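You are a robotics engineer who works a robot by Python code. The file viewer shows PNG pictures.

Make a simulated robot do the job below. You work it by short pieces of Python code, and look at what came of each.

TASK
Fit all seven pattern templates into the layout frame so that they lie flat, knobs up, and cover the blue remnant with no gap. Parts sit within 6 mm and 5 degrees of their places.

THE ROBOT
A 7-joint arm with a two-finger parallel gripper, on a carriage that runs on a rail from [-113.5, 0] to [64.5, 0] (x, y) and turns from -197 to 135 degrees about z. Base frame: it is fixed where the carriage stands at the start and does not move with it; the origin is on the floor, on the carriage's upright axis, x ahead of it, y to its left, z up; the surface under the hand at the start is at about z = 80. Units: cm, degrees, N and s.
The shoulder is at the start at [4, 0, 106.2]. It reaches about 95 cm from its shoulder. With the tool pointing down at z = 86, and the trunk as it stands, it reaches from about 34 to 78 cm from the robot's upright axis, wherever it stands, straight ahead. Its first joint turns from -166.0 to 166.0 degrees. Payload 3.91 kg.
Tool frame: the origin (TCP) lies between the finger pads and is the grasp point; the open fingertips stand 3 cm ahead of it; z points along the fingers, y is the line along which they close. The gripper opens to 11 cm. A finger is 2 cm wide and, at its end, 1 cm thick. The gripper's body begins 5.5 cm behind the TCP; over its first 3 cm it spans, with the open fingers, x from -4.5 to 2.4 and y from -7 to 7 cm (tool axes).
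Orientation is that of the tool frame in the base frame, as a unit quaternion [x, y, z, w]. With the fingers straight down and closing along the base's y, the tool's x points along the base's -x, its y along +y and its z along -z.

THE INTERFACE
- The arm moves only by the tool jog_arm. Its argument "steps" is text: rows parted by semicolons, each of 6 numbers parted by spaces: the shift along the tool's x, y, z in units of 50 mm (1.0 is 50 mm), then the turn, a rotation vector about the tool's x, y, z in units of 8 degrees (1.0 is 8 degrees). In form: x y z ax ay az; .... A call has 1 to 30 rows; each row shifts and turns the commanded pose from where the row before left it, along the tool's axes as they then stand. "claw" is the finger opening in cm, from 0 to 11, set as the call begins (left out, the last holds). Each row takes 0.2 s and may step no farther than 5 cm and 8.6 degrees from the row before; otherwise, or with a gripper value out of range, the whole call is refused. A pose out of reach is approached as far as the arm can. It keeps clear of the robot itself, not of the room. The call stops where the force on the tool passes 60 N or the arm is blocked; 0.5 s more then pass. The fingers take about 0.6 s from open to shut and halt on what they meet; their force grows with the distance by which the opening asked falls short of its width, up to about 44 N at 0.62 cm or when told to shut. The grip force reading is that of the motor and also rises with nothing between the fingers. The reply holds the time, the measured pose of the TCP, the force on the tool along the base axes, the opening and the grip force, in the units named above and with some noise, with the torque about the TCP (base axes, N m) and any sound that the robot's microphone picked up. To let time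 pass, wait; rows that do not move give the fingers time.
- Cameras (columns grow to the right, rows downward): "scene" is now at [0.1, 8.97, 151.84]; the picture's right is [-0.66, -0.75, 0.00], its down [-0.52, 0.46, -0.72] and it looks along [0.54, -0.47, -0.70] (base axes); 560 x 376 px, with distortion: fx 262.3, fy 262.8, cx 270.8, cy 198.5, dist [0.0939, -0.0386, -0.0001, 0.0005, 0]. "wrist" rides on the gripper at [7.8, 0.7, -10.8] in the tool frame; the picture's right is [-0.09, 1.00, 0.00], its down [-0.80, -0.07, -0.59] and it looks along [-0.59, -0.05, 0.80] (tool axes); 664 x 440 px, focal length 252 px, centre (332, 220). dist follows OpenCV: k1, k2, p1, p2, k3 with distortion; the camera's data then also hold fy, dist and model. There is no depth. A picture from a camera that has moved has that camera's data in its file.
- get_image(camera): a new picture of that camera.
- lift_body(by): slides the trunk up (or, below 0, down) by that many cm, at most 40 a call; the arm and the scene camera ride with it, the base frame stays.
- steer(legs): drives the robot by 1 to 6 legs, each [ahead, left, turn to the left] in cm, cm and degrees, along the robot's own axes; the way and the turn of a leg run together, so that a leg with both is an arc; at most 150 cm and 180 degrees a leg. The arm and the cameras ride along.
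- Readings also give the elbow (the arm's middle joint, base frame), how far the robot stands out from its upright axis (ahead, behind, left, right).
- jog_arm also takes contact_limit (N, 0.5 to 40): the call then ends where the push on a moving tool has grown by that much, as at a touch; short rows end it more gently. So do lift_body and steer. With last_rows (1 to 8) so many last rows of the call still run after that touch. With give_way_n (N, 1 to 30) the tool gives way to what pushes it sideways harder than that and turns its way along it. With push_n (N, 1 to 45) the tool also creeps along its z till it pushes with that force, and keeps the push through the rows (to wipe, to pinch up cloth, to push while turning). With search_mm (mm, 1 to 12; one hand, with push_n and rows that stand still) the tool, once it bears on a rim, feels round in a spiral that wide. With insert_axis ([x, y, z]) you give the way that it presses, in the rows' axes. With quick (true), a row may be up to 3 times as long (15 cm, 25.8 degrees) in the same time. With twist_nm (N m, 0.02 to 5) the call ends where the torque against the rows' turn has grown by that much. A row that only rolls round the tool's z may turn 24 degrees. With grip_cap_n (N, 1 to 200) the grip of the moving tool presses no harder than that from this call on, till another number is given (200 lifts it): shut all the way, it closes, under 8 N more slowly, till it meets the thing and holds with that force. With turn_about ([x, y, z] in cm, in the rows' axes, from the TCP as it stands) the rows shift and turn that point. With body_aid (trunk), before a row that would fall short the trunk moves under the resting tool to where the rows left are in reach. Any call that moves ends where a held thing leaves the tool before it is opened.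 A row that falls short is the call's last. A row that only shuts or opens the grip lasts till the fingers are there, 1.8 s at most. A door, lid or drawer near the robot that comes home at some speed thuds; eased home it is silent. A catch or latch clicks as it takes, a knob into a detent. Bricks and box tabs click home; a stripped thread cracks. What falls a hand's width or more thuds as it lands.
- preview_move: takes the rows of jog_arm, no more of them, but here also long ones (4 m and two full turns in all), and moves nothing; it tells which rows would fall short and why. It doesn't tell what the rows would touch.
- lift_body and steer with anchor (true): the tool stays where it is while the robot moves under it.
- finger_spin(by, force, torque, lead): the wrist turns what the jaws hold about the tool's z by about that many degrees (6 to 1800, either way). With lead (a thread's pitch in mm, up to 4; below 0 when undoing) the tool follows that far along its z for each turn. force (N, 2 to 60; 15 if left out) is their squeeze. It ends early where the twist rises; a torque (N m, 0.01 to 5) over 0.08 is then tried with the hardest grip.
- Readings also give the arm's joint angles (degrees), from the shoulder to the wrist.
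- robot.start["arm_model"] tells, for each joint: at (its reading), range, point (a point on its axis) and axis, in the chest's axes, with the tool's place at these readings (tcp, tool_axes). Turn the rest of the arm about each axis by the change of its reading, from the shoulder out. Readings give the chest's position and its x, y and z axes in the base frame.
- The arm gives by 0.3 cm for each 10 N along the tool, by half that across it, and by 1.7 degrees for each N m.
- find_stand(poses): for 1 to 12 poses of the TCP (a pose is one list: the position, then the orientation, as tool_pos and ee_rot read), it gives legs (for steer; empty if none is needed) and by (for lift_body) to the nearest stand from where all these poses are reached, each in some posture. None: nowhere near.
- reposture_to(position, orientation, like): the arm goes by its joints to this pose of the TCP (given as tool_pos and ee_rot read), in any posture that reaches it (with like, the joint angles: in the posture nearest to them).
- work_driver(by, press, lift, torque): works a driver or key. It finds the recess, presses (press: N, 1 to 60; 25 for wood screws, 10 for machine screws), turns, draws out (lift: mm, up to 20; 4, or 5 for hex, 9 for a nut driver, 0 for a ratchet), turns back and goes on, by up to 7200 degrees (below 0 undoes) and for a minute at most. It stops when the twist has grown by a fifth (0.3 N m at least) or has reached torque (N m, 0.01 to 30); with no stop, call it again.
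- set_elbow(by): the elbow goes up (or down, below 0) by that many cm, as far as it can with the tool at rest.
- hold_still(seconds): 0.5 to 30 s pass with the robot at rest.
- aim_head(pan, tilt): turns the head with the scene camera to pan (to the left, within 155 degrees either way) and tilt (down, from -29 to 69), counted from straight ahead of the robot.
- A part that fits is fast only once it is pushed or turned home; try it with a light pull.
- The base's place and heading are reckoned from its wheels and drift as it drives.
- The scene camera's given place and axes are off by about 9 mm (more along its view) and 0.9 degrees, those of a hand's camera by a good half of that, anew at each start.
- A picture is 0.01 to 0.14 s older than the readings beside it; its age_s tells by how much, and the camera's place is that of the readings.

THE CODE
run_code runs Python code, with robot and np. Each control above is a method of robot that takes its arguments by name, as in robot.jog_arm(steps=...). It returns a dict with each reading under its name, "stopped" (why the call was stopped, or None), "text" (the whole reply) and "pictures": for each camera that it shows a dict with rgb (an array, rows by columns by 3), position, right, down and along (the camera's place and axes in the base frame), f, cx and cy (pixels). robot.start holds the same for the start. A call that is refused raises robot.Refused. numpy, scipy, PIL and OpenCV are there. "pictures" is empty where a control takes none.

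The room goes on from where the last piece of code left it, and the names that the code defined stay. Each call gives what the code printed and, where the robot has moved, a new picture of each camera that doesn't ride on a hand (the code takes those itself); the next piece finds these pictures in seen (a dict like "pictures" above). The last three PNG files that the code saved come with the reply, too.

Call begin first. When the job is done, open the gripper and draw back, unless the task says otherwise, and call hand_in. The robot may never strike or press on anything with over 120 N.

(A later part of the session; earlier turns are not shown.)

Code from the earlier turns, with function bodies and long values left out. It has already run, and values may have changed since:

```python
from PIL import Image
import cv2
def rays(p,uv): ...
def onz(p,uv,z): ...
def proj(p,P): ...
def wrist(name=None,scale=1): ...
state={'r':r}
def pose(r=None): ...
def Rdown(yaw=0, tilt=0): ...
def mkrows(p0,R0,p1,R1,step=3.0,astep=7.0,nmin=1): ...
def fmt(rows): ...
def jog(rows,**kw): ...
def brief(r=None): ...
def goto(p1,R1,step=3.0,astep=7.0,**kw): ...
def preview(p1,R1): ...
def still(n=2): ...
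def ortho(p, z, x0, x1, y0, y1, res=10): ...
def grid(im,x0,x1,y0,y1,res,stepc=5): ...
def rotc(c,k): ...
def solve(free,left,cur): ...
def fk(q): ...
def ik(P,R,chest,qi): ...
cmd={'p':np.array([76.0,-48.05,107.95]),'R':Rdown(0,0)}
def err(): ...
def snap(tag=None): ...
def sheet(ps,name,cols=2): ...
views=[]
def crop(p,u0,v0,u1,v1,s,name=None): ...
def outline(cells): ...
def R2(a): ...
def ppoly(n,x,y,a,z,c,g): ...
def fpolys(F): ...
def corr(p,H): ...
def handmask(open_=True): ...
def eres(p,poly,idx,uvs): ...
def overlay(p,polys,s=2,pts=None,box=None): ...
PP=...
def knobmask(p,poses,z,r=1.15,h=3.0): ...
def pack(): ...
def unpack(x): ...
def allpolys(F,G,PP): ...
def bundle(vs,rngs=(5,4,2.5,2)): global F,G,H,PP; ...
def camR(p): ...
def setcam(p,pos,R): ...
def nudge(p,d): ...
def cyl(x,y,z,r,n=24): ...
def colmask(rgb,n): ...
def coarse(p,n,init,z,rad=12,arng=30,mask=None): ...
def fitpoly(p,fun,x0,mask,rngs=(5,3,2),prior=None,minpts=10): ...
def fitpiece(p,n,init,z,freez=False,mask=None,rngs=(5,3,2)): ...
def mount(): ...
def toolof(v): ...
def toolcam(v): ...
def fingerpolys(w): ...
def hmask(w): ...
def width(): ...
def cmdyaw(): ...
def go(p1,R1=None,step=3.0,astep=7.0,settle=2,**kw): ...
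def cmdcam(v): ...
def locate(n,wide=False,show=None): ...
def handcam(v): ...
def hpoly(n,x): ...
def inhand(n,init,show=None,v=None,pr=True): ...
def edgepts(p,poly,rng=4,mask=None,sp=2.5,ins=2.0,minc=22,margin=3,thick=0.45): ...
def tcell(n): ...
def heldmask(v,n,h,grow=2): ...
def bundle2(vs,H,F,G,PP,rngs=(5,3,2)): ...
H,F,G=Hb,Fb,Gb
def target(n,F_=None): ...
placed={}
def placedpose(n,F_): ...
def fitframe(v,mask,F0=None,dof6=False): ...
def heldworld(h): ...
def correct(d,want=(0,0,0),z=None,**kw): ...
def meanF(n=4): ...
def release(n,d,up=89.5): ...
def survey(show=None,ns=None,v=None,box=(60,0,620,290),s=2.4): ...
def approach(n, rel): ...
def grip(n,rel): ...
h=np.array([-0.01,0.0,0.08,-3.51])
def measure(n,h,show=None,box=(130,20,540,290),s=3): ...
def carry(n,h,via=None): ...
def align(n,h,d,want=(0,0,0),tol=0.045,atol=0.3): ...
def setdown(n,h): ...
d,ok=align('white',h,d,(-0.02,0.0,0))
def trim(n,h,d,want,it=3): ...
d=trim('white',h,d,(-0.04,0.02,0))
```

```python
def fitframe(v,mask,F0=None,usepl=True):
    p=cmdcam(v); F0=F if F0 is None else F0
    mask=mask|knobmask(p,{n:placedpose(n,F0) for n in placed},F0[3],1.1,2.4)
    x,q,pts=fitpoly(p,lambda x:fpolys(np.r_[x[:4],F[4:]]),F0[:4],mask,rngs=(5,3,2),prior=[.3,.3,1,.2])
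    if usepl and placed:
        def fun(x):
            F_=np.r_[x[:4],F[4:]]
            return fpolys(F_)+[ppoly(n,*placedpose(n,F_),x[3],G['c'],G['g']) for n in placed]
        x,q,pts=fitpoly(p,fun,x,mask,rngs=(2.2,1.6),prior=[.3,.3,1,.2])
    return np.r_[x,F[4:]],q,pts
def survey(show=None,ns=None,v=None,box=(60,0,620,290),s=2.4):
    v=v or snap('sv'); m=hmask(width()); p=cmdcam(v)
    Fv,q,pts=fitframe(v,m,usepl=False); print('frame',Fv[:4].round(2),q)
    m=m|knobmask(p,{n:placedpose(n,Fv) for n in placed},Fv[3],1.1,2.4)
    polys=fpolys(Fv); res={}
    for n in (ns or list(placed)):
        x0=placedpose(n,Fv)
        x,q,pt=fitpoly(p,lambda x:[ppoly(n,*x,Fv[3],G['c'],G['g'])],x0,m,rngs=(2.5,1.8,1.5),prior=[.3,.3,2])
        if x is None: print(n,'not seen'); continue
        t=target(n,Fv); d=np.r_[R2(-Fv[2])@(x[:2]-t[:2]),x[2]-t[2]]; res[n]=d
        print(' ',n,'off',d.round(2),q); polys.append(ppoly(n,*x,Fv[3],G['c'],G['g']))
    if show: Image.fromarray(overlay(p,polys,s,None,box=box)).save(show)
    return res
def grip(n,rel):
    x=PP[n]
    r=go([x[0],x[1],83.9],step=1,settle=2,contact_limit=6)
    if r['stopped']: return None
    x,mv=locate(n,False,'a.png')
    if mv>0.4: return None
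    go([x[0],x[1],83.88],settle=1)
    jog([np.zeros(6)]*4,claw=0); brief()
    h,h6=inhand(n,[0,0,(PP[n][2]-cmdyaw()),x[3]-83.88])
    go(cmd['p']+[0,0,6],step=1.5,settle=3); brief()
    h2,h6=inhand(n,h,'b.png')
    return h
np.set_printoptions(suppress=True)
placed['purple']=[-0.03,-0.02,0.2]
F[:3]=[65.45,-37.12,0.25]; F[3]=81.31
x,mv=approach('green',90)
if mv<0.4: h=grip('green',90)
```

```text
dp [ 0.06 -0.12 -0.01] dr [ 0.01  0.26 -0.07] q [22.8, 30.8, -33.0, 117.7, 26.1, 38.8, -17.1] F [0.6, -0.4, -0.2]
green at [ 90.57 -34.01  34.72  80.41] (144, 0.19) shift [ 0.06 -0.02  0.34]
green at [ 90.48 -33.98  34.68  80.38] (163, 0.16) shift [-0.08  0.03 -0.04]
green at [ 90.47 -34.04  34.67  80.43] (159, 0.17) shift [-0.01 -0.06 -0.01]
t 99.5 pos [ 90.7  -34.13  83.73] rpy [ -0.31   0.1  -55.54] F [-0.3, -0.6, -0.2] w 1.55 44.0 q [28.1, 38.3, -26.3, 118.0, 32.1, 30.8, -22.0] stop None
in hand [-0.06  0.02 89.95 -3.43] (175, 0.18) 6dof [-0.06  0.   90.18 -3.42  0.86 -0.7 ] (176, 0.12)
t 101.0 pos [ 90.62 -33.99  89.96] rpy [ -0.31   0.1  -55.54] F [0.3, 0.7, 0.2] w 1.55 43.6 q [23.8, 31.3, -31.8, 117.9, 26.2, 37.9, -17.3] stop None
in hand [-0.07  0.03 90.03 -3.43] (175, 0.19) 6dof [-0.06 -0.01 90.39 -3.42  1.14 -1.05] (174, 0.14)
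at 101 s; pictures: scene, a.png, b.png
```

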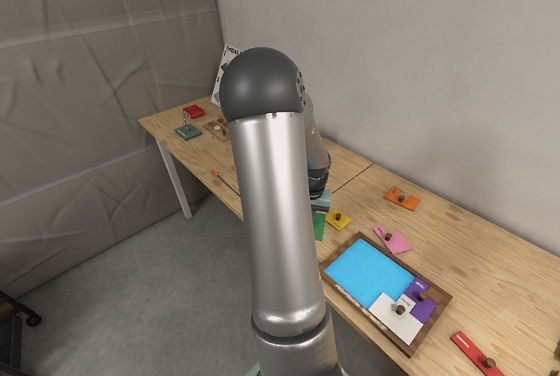

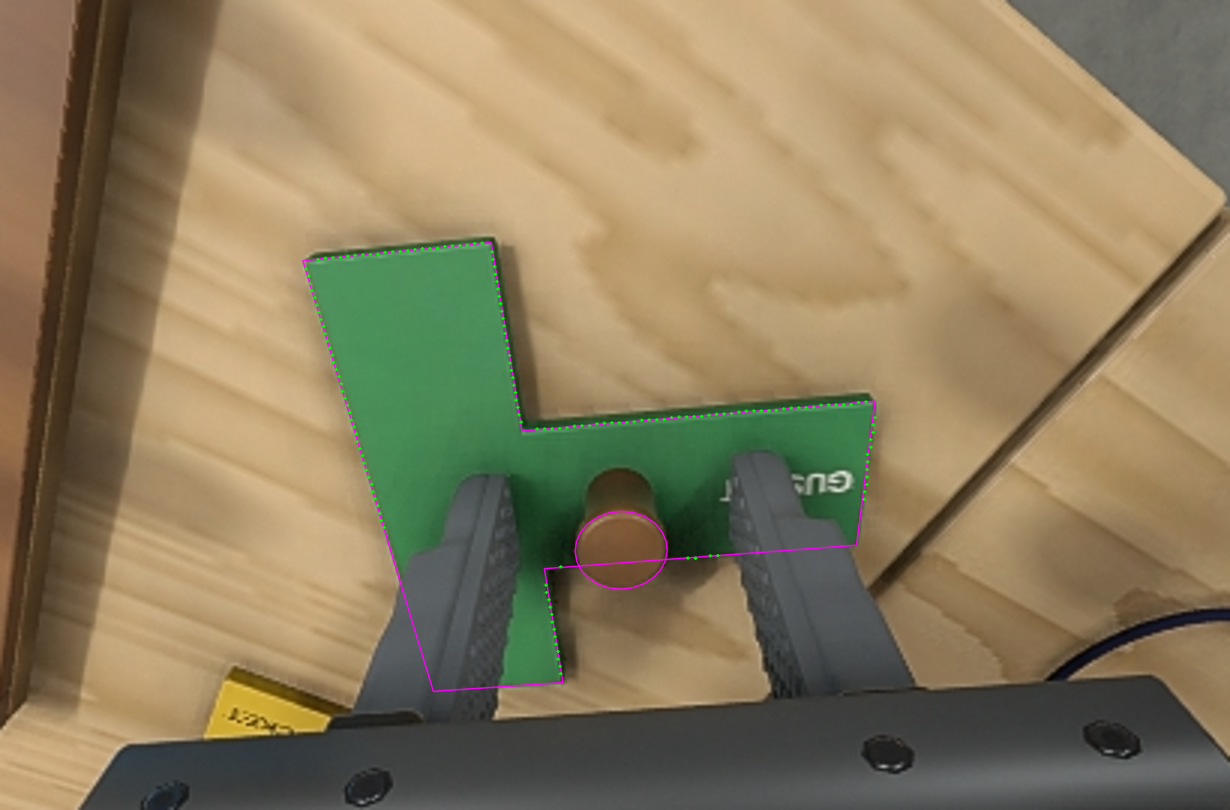

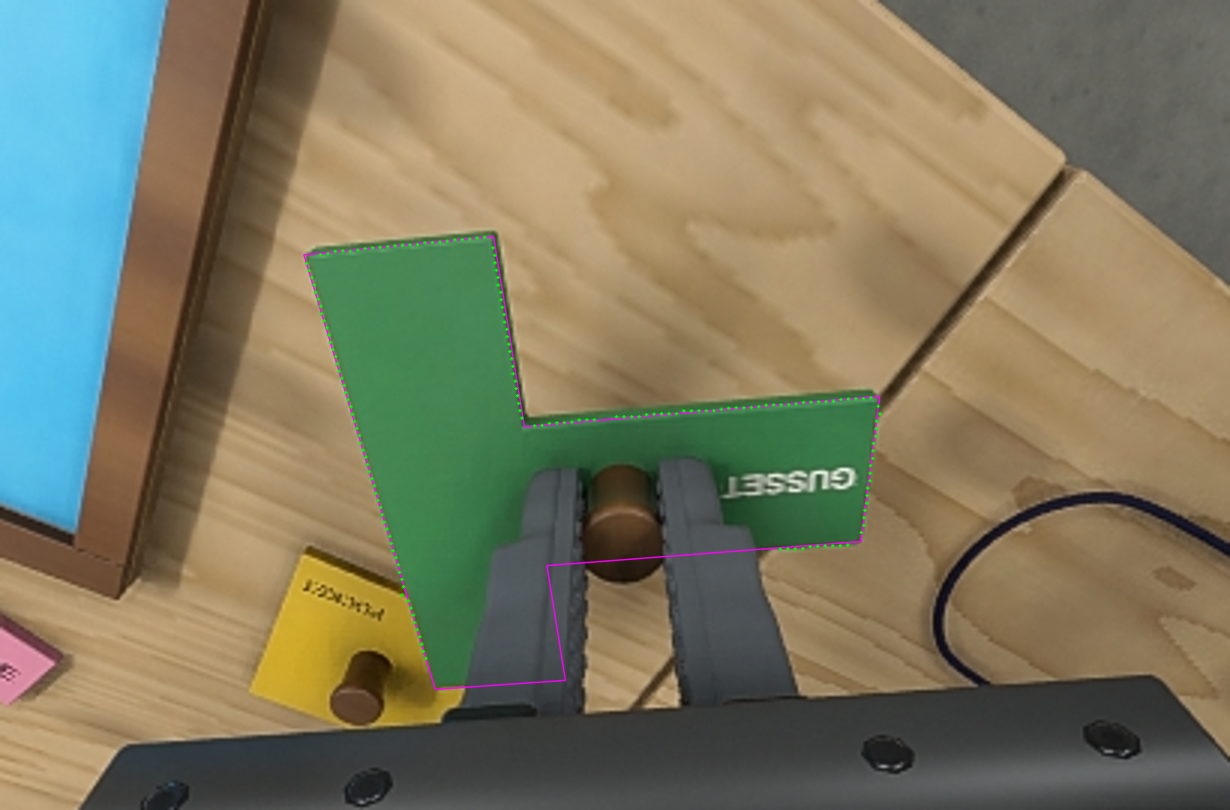

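```python
h=np.array([-0.06,0.01,90.1,-3.43])
d,Fv=carry('green',h)
d,ok=align('green',h,d,(0.0,-0.01,0))
if ok: d=setdown('green',h)
```

```text
dp [ 0.19 -0.02 -0.18] dr [-0.08 -0.08  0.01] q [50.4, 29.9, -40.8, 124.7, 33.3, 36.5, -25.1] F [0.0, 0.1, -0.3]
in hand [-0.06  0.03 90.19 -3.44] (175, 0.31) 6dof [-0.06 -0.   90.54 -3.43  1.02 -1.3 ] (174, 0.19)
frame [ 65.36 -37.12   0.16  81.38] (772, 0.18) | piece off nominal [0.09 0.   0.09] top over rim 3.49
in hand [-0.06  0.03 90.12 -3.44] (176, 0.26) 6dof [-0.05 -0.   90.47 -3.43  0.99 -1.32] (175, 0.15)
frame [ 65.33 -37.1    0.09  81.41] (773, 0.21) | piece off nominal [ 0.04 -0.03  0.07] top over rim 1.37
in hand [-0.08  0.02 90.27 -3.4 ] (177, 0.24) 6dof [-0.08  0.   90.33 -3.41  0.8   0.17] (176, 0.17)
frame [ 65.24 -37.09   0.52  81.38] (785, 0.2) | piece off nominal [ 0.07 -0.02 -0.42] top over rim 0.83
in hand [-0.06  0.03 90.06 -3.44] (176, 0.23) 6dof [-0.06 -0.   90.43 -3.43  1.15 -1.05] (176, 0.13)
frame [ 65.34 -37.06   0.3   81.39] (779, 0.18) | piece off nominal [-0.07 -0.04  0.09] top over rim 0.82
in hand [-0.06  0.03 90.06 -3.44] (175, 0.24) 6dof [-0.06 -0.   90.44 -3.43  1.13 -1.06] (176, 0.13)
frame [ 65.32 -37.12   0.25  81.4 ] (784, 0.18) | piece off nominal [-0.    0.04  0.08] top over rim 0.82
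in hand [-0.06  0.03 90.05 -3.44] (176, 0.23) 6dof [-0.06 -0.   90.42 -3.43  1.1  -1.12] (175, 0.13)
frame [ 65.33 -37.16   0.19  81.4 ] (783, 0.19) | piece off nominal [-0.    0.04  0.09] top over rim 0.81
in hand [-0.06  0.03 90.04 -3.45] (175, 0.24) 6dof [-0.05 -0.   90.42 -3.44  1.13 -1.04] (176, 0.13)
frame [ 65.34 -37.19   0.13  81.4 ] (783, 0.18) | piece off nominal [-0.    0.04  0.09] top over rim 0.81
STOPPED: stopped in row 10: the force on the tool changed by as much as was asked; the commanded pose now lies on the row's line, as far along as the tool got | time_s: 113.8
F [ 0.19 -0.16  0.08] M [0.02, 0.02, 0.01] z 84.65
in hand [-0.08  0.01 90.1  -3.4 ] (177, 0.19) 6dof [-0.07 -0.01 90.32 -3.39  0.63 -0.85] (177, 0.14)
frame [ 65.5  -37.19   0.1   81.25] (741, 0.21) | piece off nominal [-0.   -0.04  0.11] top over rim -0.03
at 115 s; pictures: scene, a.png, b.png
```

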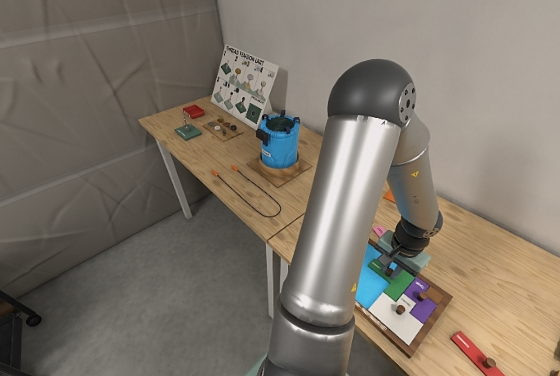

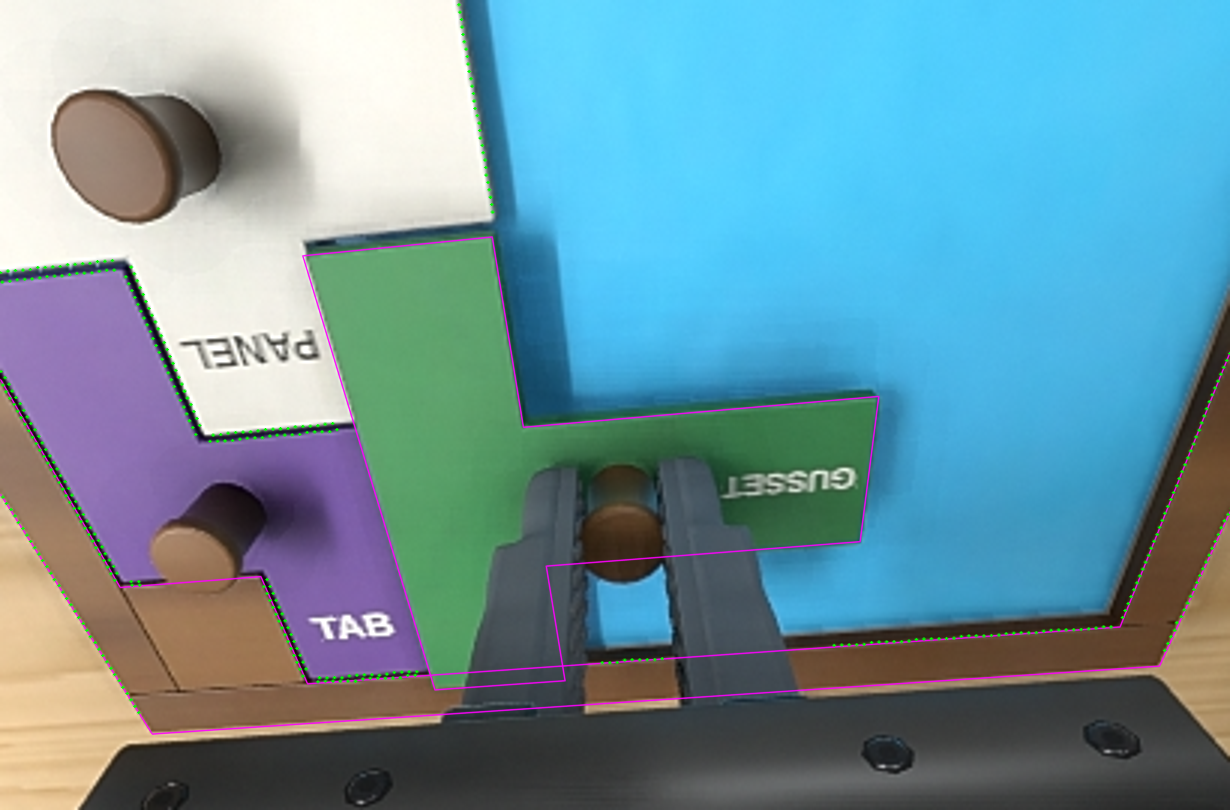

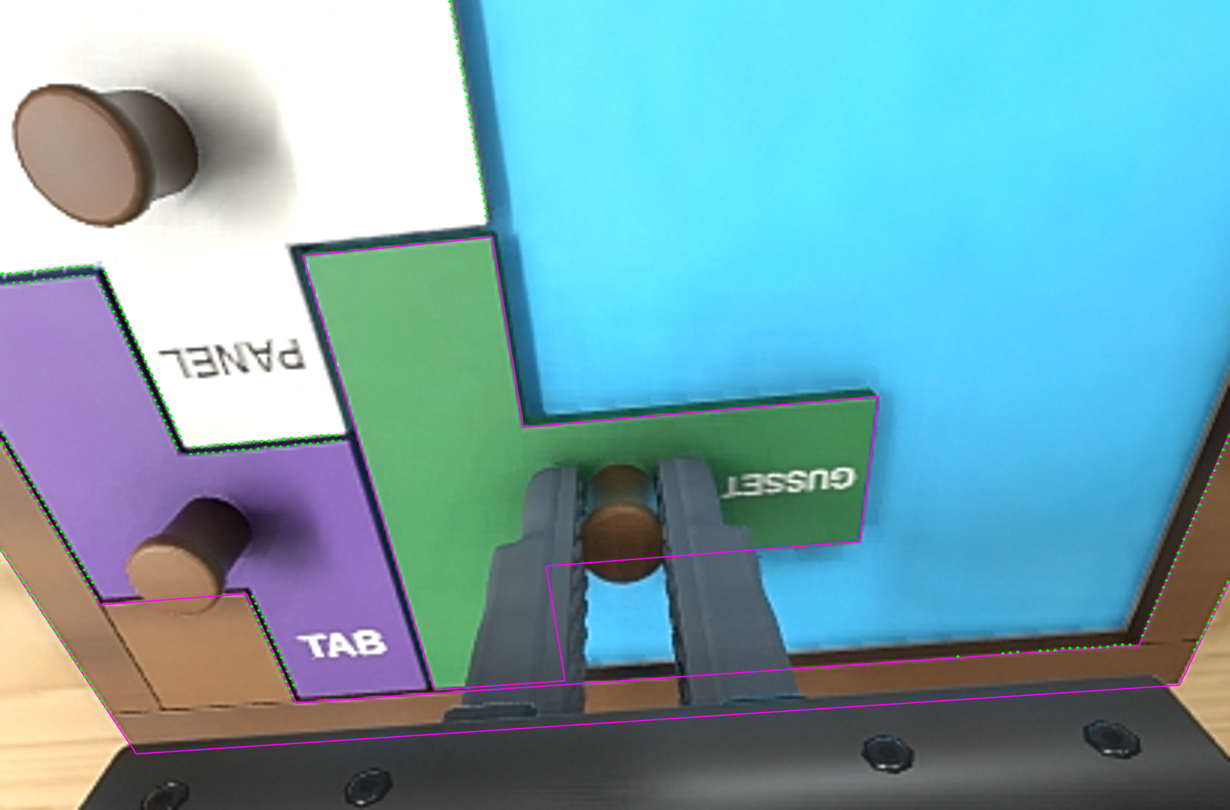

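```python
release('green',d,91); res=survey('c.png'); placed['green']=list(res['green'])
print(preview([40,-37.9,83.9],Rdown(-103)))
x,mv=approach('red',90)
if mv<0.4: h=grip('red',90)
```

```text
frame [ 65.54 -37.16   0.08  81.25] (471, 0.19)
  purple off [-0.02 -0.07  0.28] (131, 0.21)
  white off [-0.05 -0.07  0.16] (157, 0.1)
  green off [-0.01 -0.07  0.01] (155, 0.18)
every row is in reach
  dp [-0.04  0.15 -0.04] dr [-0.27 -0.21 -0.01] q [84.1, 33.8, -44.6, 119.2, 36.5, 41.5, -49.5] F [0.2, -0.1, -0.5]
red at [ 40.03 -38.07 -12.82  80.31] (125, 0.13) shift [ 0.06 -0.17  0.09]
red at [ 40.08 -37.99 -12.71  80.35] (135, 0.14) shift [0.05 0.08 0.1 ]
red at [ 40.07 -37.99 -12.65  80.39] (137, 0.16) shift [-0.01 -0.01  0.06]
t 126.9 pos [ 40.06 -37.86  83.9 ] rpy [   0.25   -0.05 -102.75] F [-0.1, 0.5, -0.5] w 1.56 43.7 q [90.3, 40.7, -36.3, 119.5, 44.2, 34.0, -55.5] stop None
in hand [-0.04 -0.02 90.18 -3.51] (154, 0.17) 6dof [-0.04 -0.   89.99 -3.51 -0.37  0.01] (153, 0.16)
t 128.4 pos [ 39.99 -37.95  89.73] rpy [   0.25   -0.05 -102.75] F [-0.8, 0.1, -0.7] w 1.56 44.2 q [84.9, 34.3, -43.2, 119.2, 36.8, 40.5, -49.4] stop None
in hand [-0.04 -0.02 90.24 -3.51] (161, 0.18) 6dof [-0.04 -0.03 90.32 -3.51  0.16 -0.1 ] (160, 0.19)
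at 128 s; pictures: scene, c.png, a.png, b.png
```

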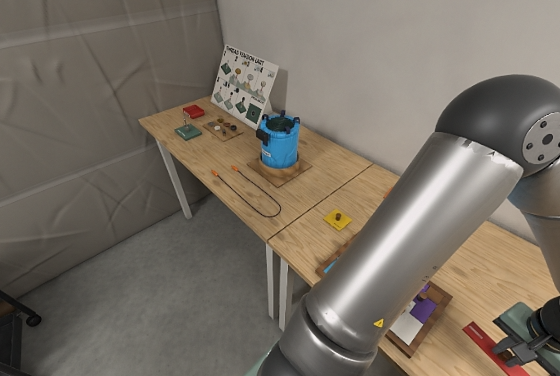

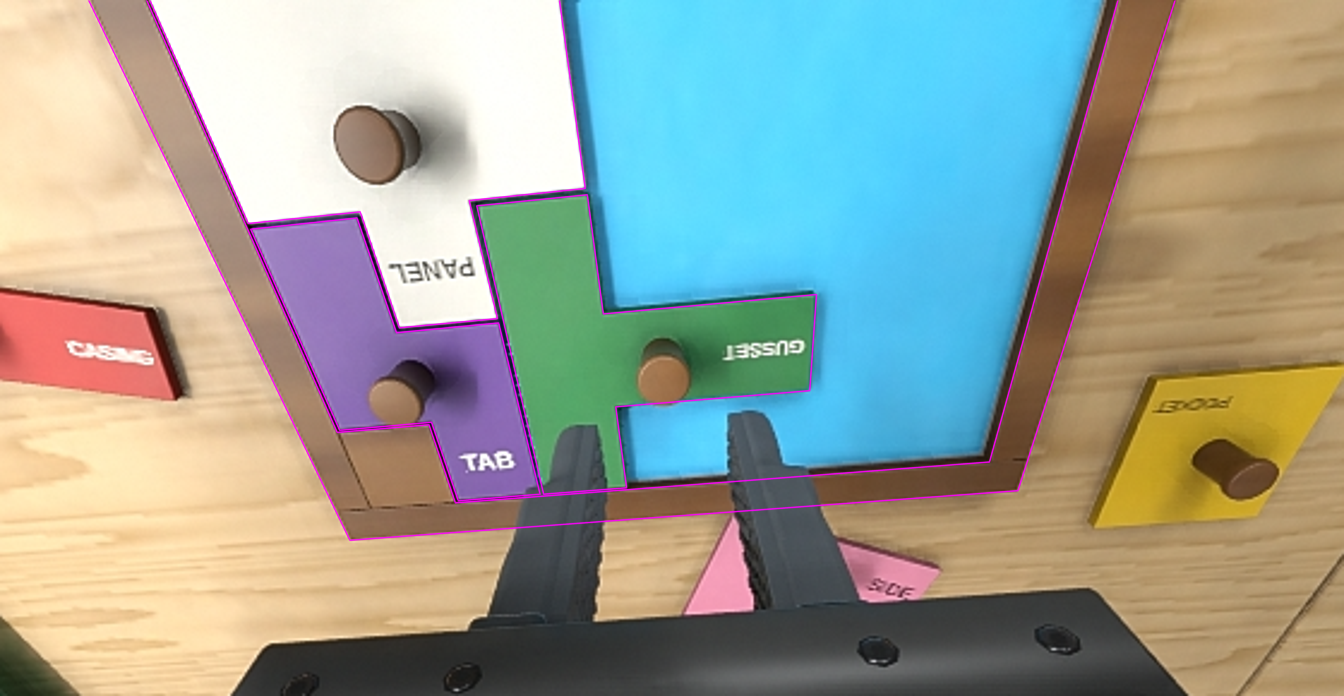

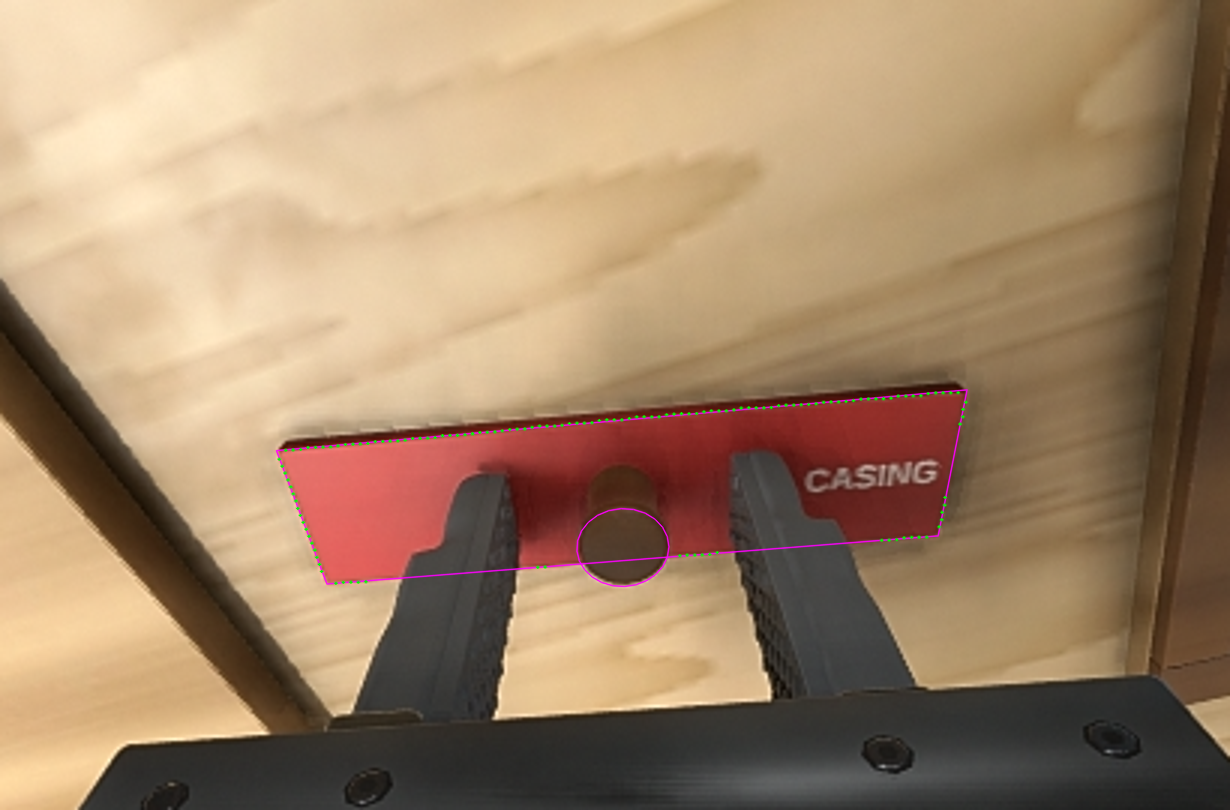

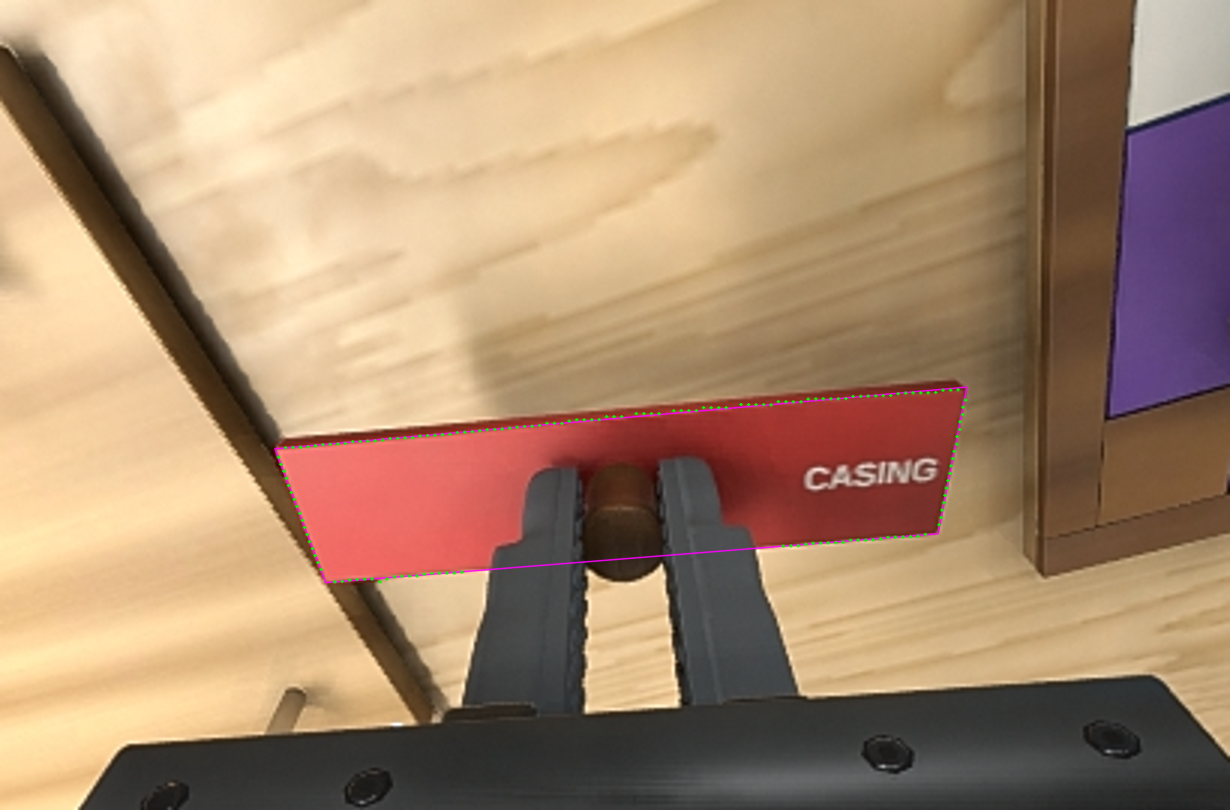

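```python
placed['green']=[-0.01,-0.03,0.05]
d,Fv=carry('red',h)
d,ok=align('red',h,d,(0.0,-0.02,0),tol=0.055)
if ok: d=setdown('red',h)
```

```text
dp [ 0.09 -0.05 -0.11] dr [-0.16  0.16 -0.23] q [45.9, 34.8, -40.5, 116.4, 34.3, 41.0, -17.8] F [0.4, 0.1, -0.6]
in hand [-0.05 -0.04 90.24 -3.5 ] (163, 0.16) 6dof [-0.05 -0.06 90.41 -3.51  0.35 -0.53] (162, 0.17)
frame [ 65.42 -37.17   0.48  81.28] (862, 0.25) | piece off nominal [-0.    0.03 -0.23] top over rim 3.51
in hand [-0.05 -0.03 90.17 -3.5 ] (164, 0.14) 6dof [-0.05 -0.07 90.47 -3.5   0.62 -0.26] (163, 0.13)
frame [ 65.43 -37.12   0.21  81.3 ] (927, 0.27) | piece off nominal [ 0.02 -0.04  0.28] top over rim 1.38
in hand [-0.05 -0.03 90.18 -3.5 ] (164, 0.13) 6dof [-0.05 -0.07 90.45 -3.5   0.56 -0.19] (163, 0.15)
frame [ 65.38 -37.13   0.42  81.33] (898, 0.28) | piece off nominal [ 0.02 -0.03 -0.21] top over rim 0.77
STOPPED: stopped in row 9: the force on the tool changed by as much as was asked; the commanded pose now lies on the row's line, as far along as the tool got | time_s: 137.7
F [ 0.03 -0.04  0.4 ] M [0.02, -0.06, 0.06] z 84.77
in hand [-0.05 -0.02 90.18 -3.5 ] (164, 0.14) 6dof [-0.05 -0.04 90.29 -3.5   0.23 -0.07] (163, 0.13)
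frame [ 65.39 -37.2    0.43  81.28] (904, 0.27) | piece off nominal [ 0.02 -0.01 -0.23] top over rim -0.02
at 139 s; pictures: scene, a.png, b.png
```

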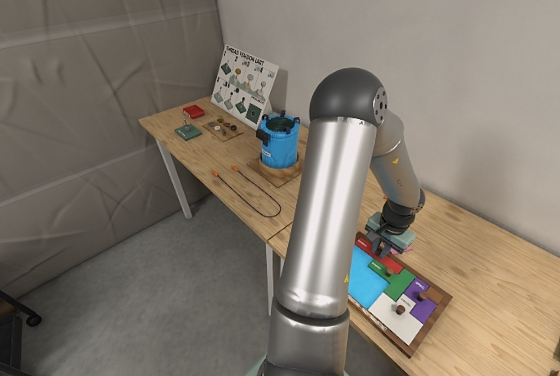

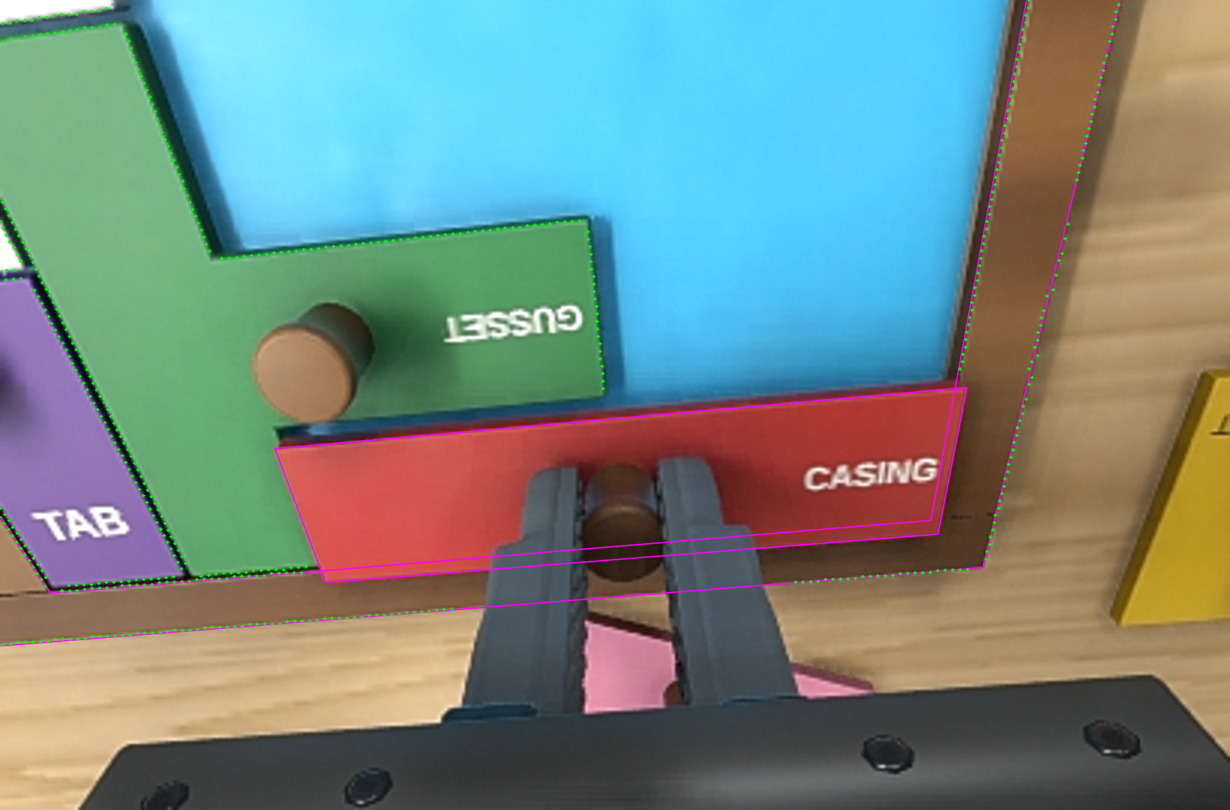

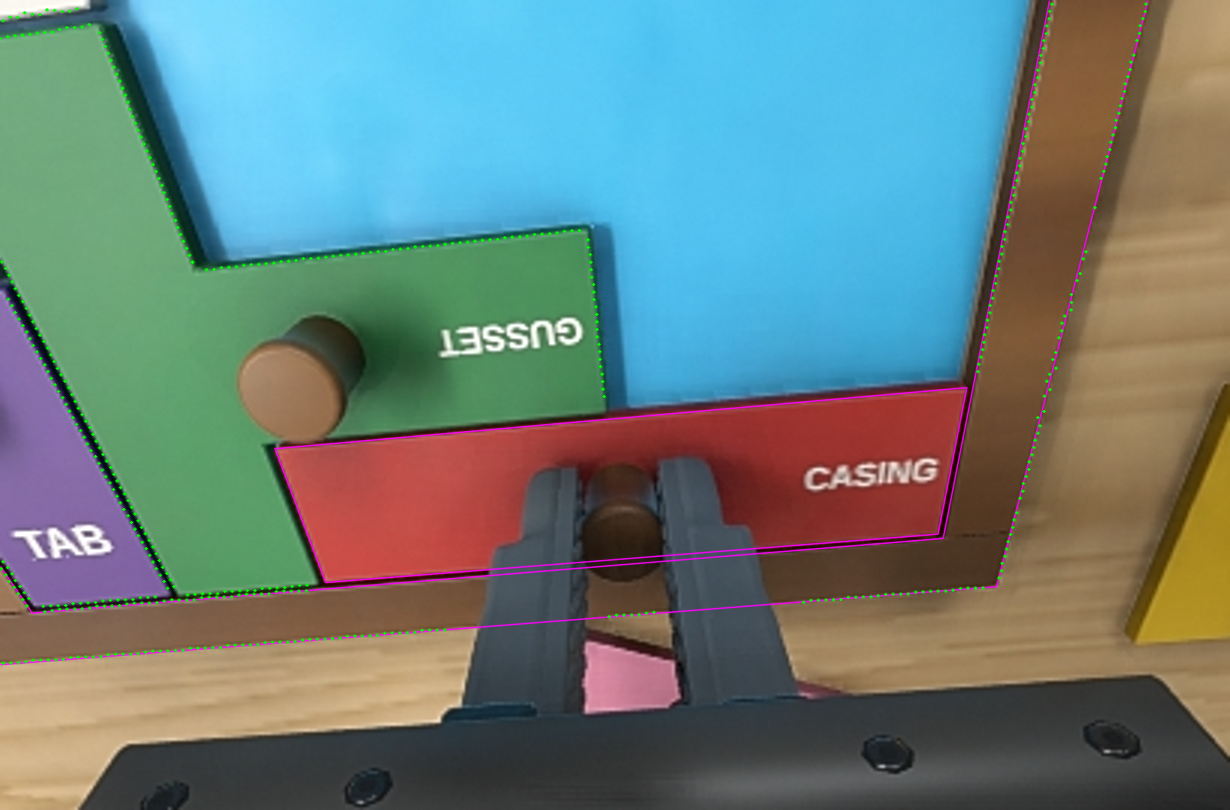

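```python
release('red',d,91); res=survey('c.png'); placed['red']=[0.02,-0.01,-0.15]
pv=preview([78.5,-70.5,90.5],Rdown(-171.4)); print(pv)
if 'every row' in pv:
    x,mv=approach('orange',180)
    if mv<0.4: h=grip('orange',180)
```

```text
frame [ 65.52 -37.21   0.32  81.25] (447, 0.22)
  purple off [-0.03 -0.06  0.38] (171, 0.26)
  white off [-0.07 -0.04  0.26] (132, 0.11)
  green off [-0.02 -0.05  0.1 ] (209, 0.26)
  red off [-0.05 -0.07 -0.24] (127, 0.17)
every row is in reach
  dp [0.01 0.13 0.09] dr [ 0.23  0.02 -0.42] q [63.3, 73.9, -49.4, 37.1, 47.6, 81.2, 80.9] F [0.0, 1.0, 0.8]
orange at [ 85.56 -69.55   8.83  80.22] (70, 0.15) shift [7.06 0.94 0.27]
Traceback (most recent call last):
  File "code35", line 5, in <module>
    x,mv=approach('orange',180)
         ~~~~~~~~^^^^^^^^^^^^^^
  File "code27", line 10, in approach
    x,mv=locate(n,True,'a.png')
         ~~~~~~^^^^^^^^^^^^^^^^
  File "code19", line 32, in locate
    print(n,'at',x.round(2),q,'shift',(x[:3]-PP[n]).round(2))
                 ^^^^^^^
AttributeError: 'NoneType' object has no attribute 'round'
at 148 s; pictures: scene, c.png
```

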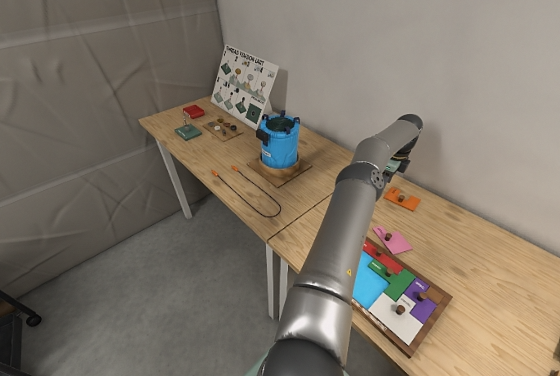

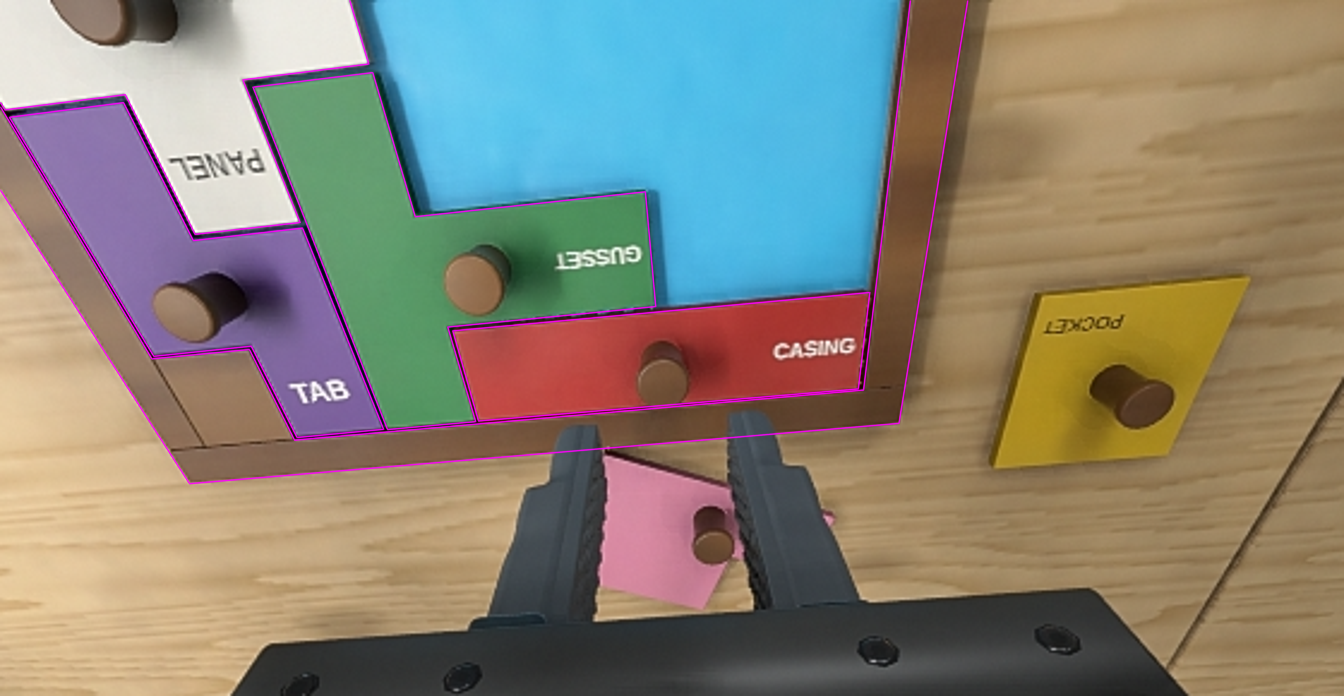

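```python
brief()
va,vb=views[-2],views[-1]
m=[np.repeat(colmask(v['rgb'],'orange')[...,None]*np.uint8(255),3,2) for v in (va,vb)]
sheet([va,vb,m[0],m[1]],'a.png')
print(cv2.cvtColor(va['rgb'],cv2.COLOR_RGB2HSV)[100:200:10,330])
```

```text
t 148.3 pos [ 85.42 -69.47  87.05] rpy [  -0.11    0.01 -171.4 ] F [-0.2, 0.6, 0.1] w 4.53 0.0 q [60.7, 78.8, -47.8, 30.0, 47.4, 80.8, 88.6] stop None
[[ 11 178 237]
 [ 11 174 235]
 [ 11 174 231]
 [ 11 180 214]
 [ 11 174 199]
 [ 13 150 122]
 [ 14  92 166]
 [ 11 167 235]
 [ 11 161 247]
 [ 11 160 252]]
at 148 s; pictures: a.png
```

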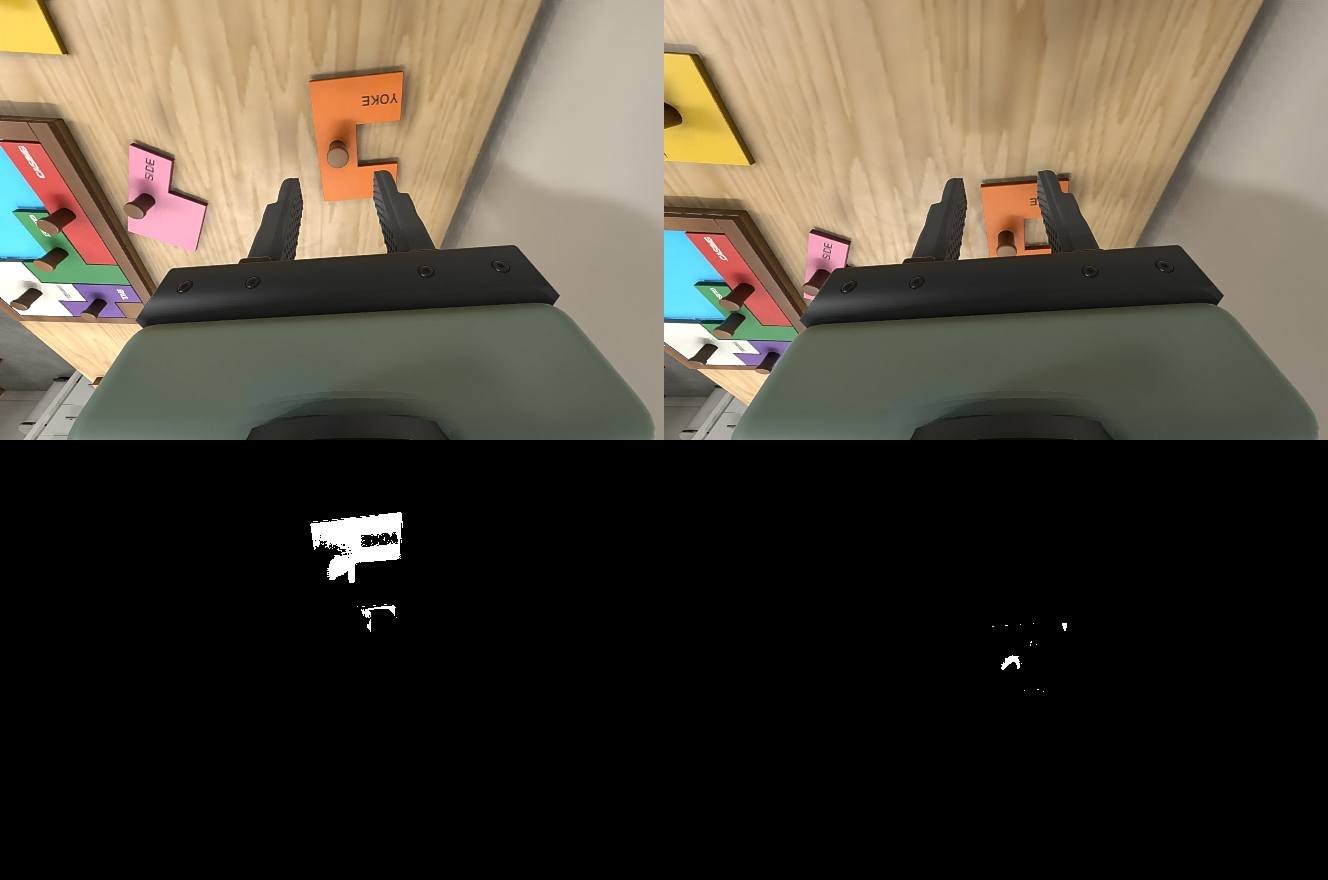

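```python
def colmask(rgb,n):
    h,s,v=[a.astype(int) for a in cv2.split(cv2.cvtColor(rgb,cv2.COLOR_RGB2HSV))]
    return {'purple':(h>122)&(h<148)&(s>60)&(v>70),'red':((h<5)|(h>174))&(s>130)&(v>110),'pink':(h>152)&(h<178)&(s>35)&(s<150)&(v>110),
     'white':(s<32)&(v>195),'orange':(h>6)&(h<15)&(s>130)&(v>130),'yellow':(h>20)&(h<32)&(s>135)&(v>110),'green':(h>55)&(h<80)&(s>100)&(v>60),'blue':(h>90)&(h<108)&(s>100)&(v>120)}[n]
PP['orange']=[78.5,-70.49,8.57]
x,mv=approach('orange',180)
if mv<0.4: h=grip('orange',180)
```

```text
dp [-0.02 -0.02  0.01] dr [ 0.12 -0.11 -0.31] q [63.0, 74.3, -51.0, 37.2, 49.3, 81.4, 80.4] F [-0.7, 0.1, -1.1]
orange at [ 78.46 -70.59   8.8   80.29] (152, 0.16) shift [-0.04 -0.1   0.23]
orange at [ 78.46 -70.58   8.56  80.39] (172, 0.15) shift [-0.    0.02 -0.24]
orange at [ 78.49 -70.56   8.61  80.4 ] (167, 0.23) shift [0.02 0.02 0.05]
t 156.3 pos [ 78.41 -70.64  83.94] rpy [  -0.22    0.13 -171.17] F [-0.2, 0.6, -0.4] w 1.54 43.8 q [63.5, 79.2, -48.8, 37.2, 49.7, 76.1, 79.8] stop None
in hand [ -0.03  -0.01 179.7   -3.53] (151, 0.22) 6dof [ -0.05  -0.   179.44  -3.36  -2.16  -0.44] (151, 0.2)
t 157.8 pos [ 78.41 -70.57  89.79] rpy [  -0.22    0.13 -171.17] F [0.0, -0.3, -0.4] w 1.54 43.7 q [63.3, 74.4, -49.2, 37.4, 47.8, 80.5, 80.1] stop None
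in hand [  0.02   0.   179.85  -3.55] (147, 0.26) 6dof [  0.03   0.   179.89  -3.58   0.34  -0.17] (148, 0.25)
at 158 s; pictures: scene, a.png, b.png
```

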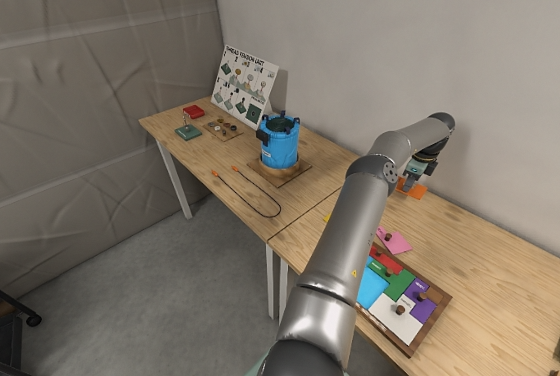

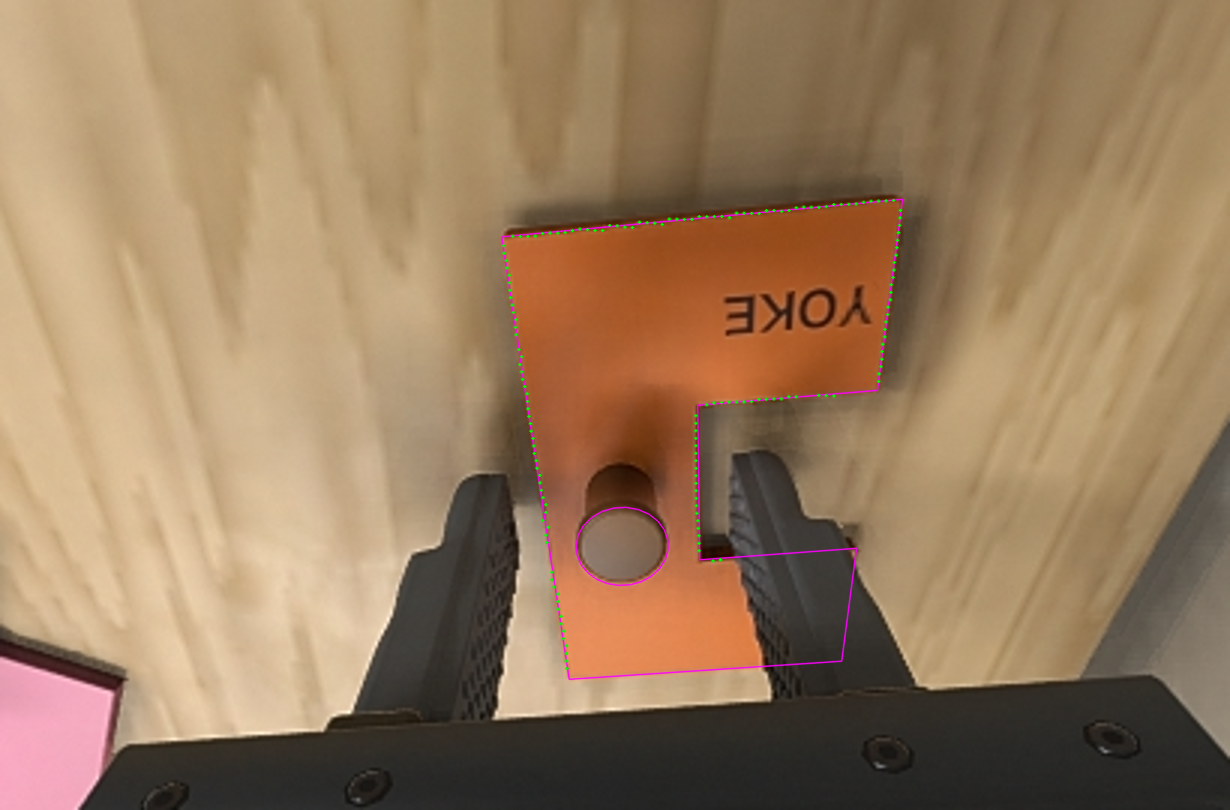

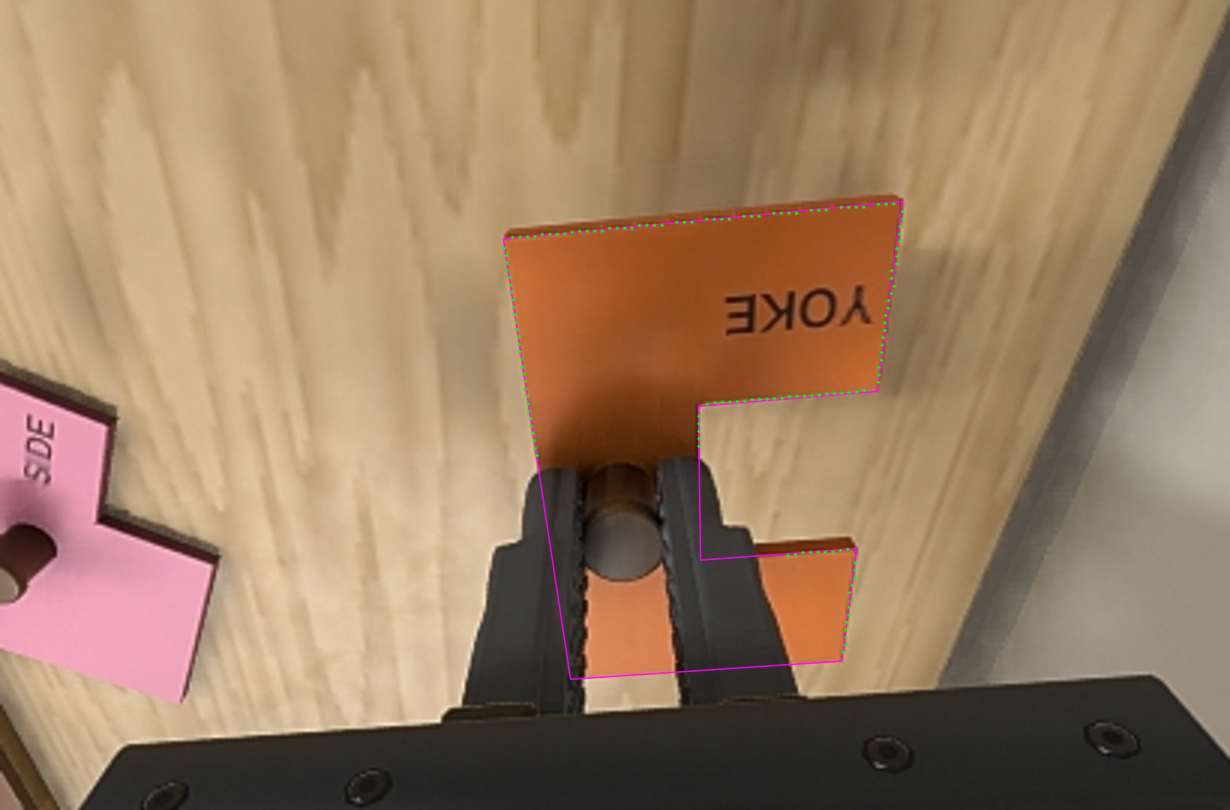

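```python
h=np.array([0.0,0.0,179.85,-3.53])
d,Fv=carry('orange',h,via=([70,-50,90.5],-115))
```

```text
dp [-0.05  0.04 -0.06] dr [ 0.08  0.24 -0.16] q [45.1, 22.2, -43.3, 137.5, 31.2, 29.6, -24.1] F [0.0, -0.5, 0.0]
in hand [ -0.04  -0.   179.76  -3.52] (154, 0.11) 6dof [ -0.04  -0.   179.78  -3.52  -0.05   0.18] (154, 0.11)
frame [ 65.54 -37.18   0.42  81.31] (877, 0.27) | piece off nominal [-0.08  0.06 -0.17] top over rim 3.46
at 164 s; pictures: scene, a.png
```

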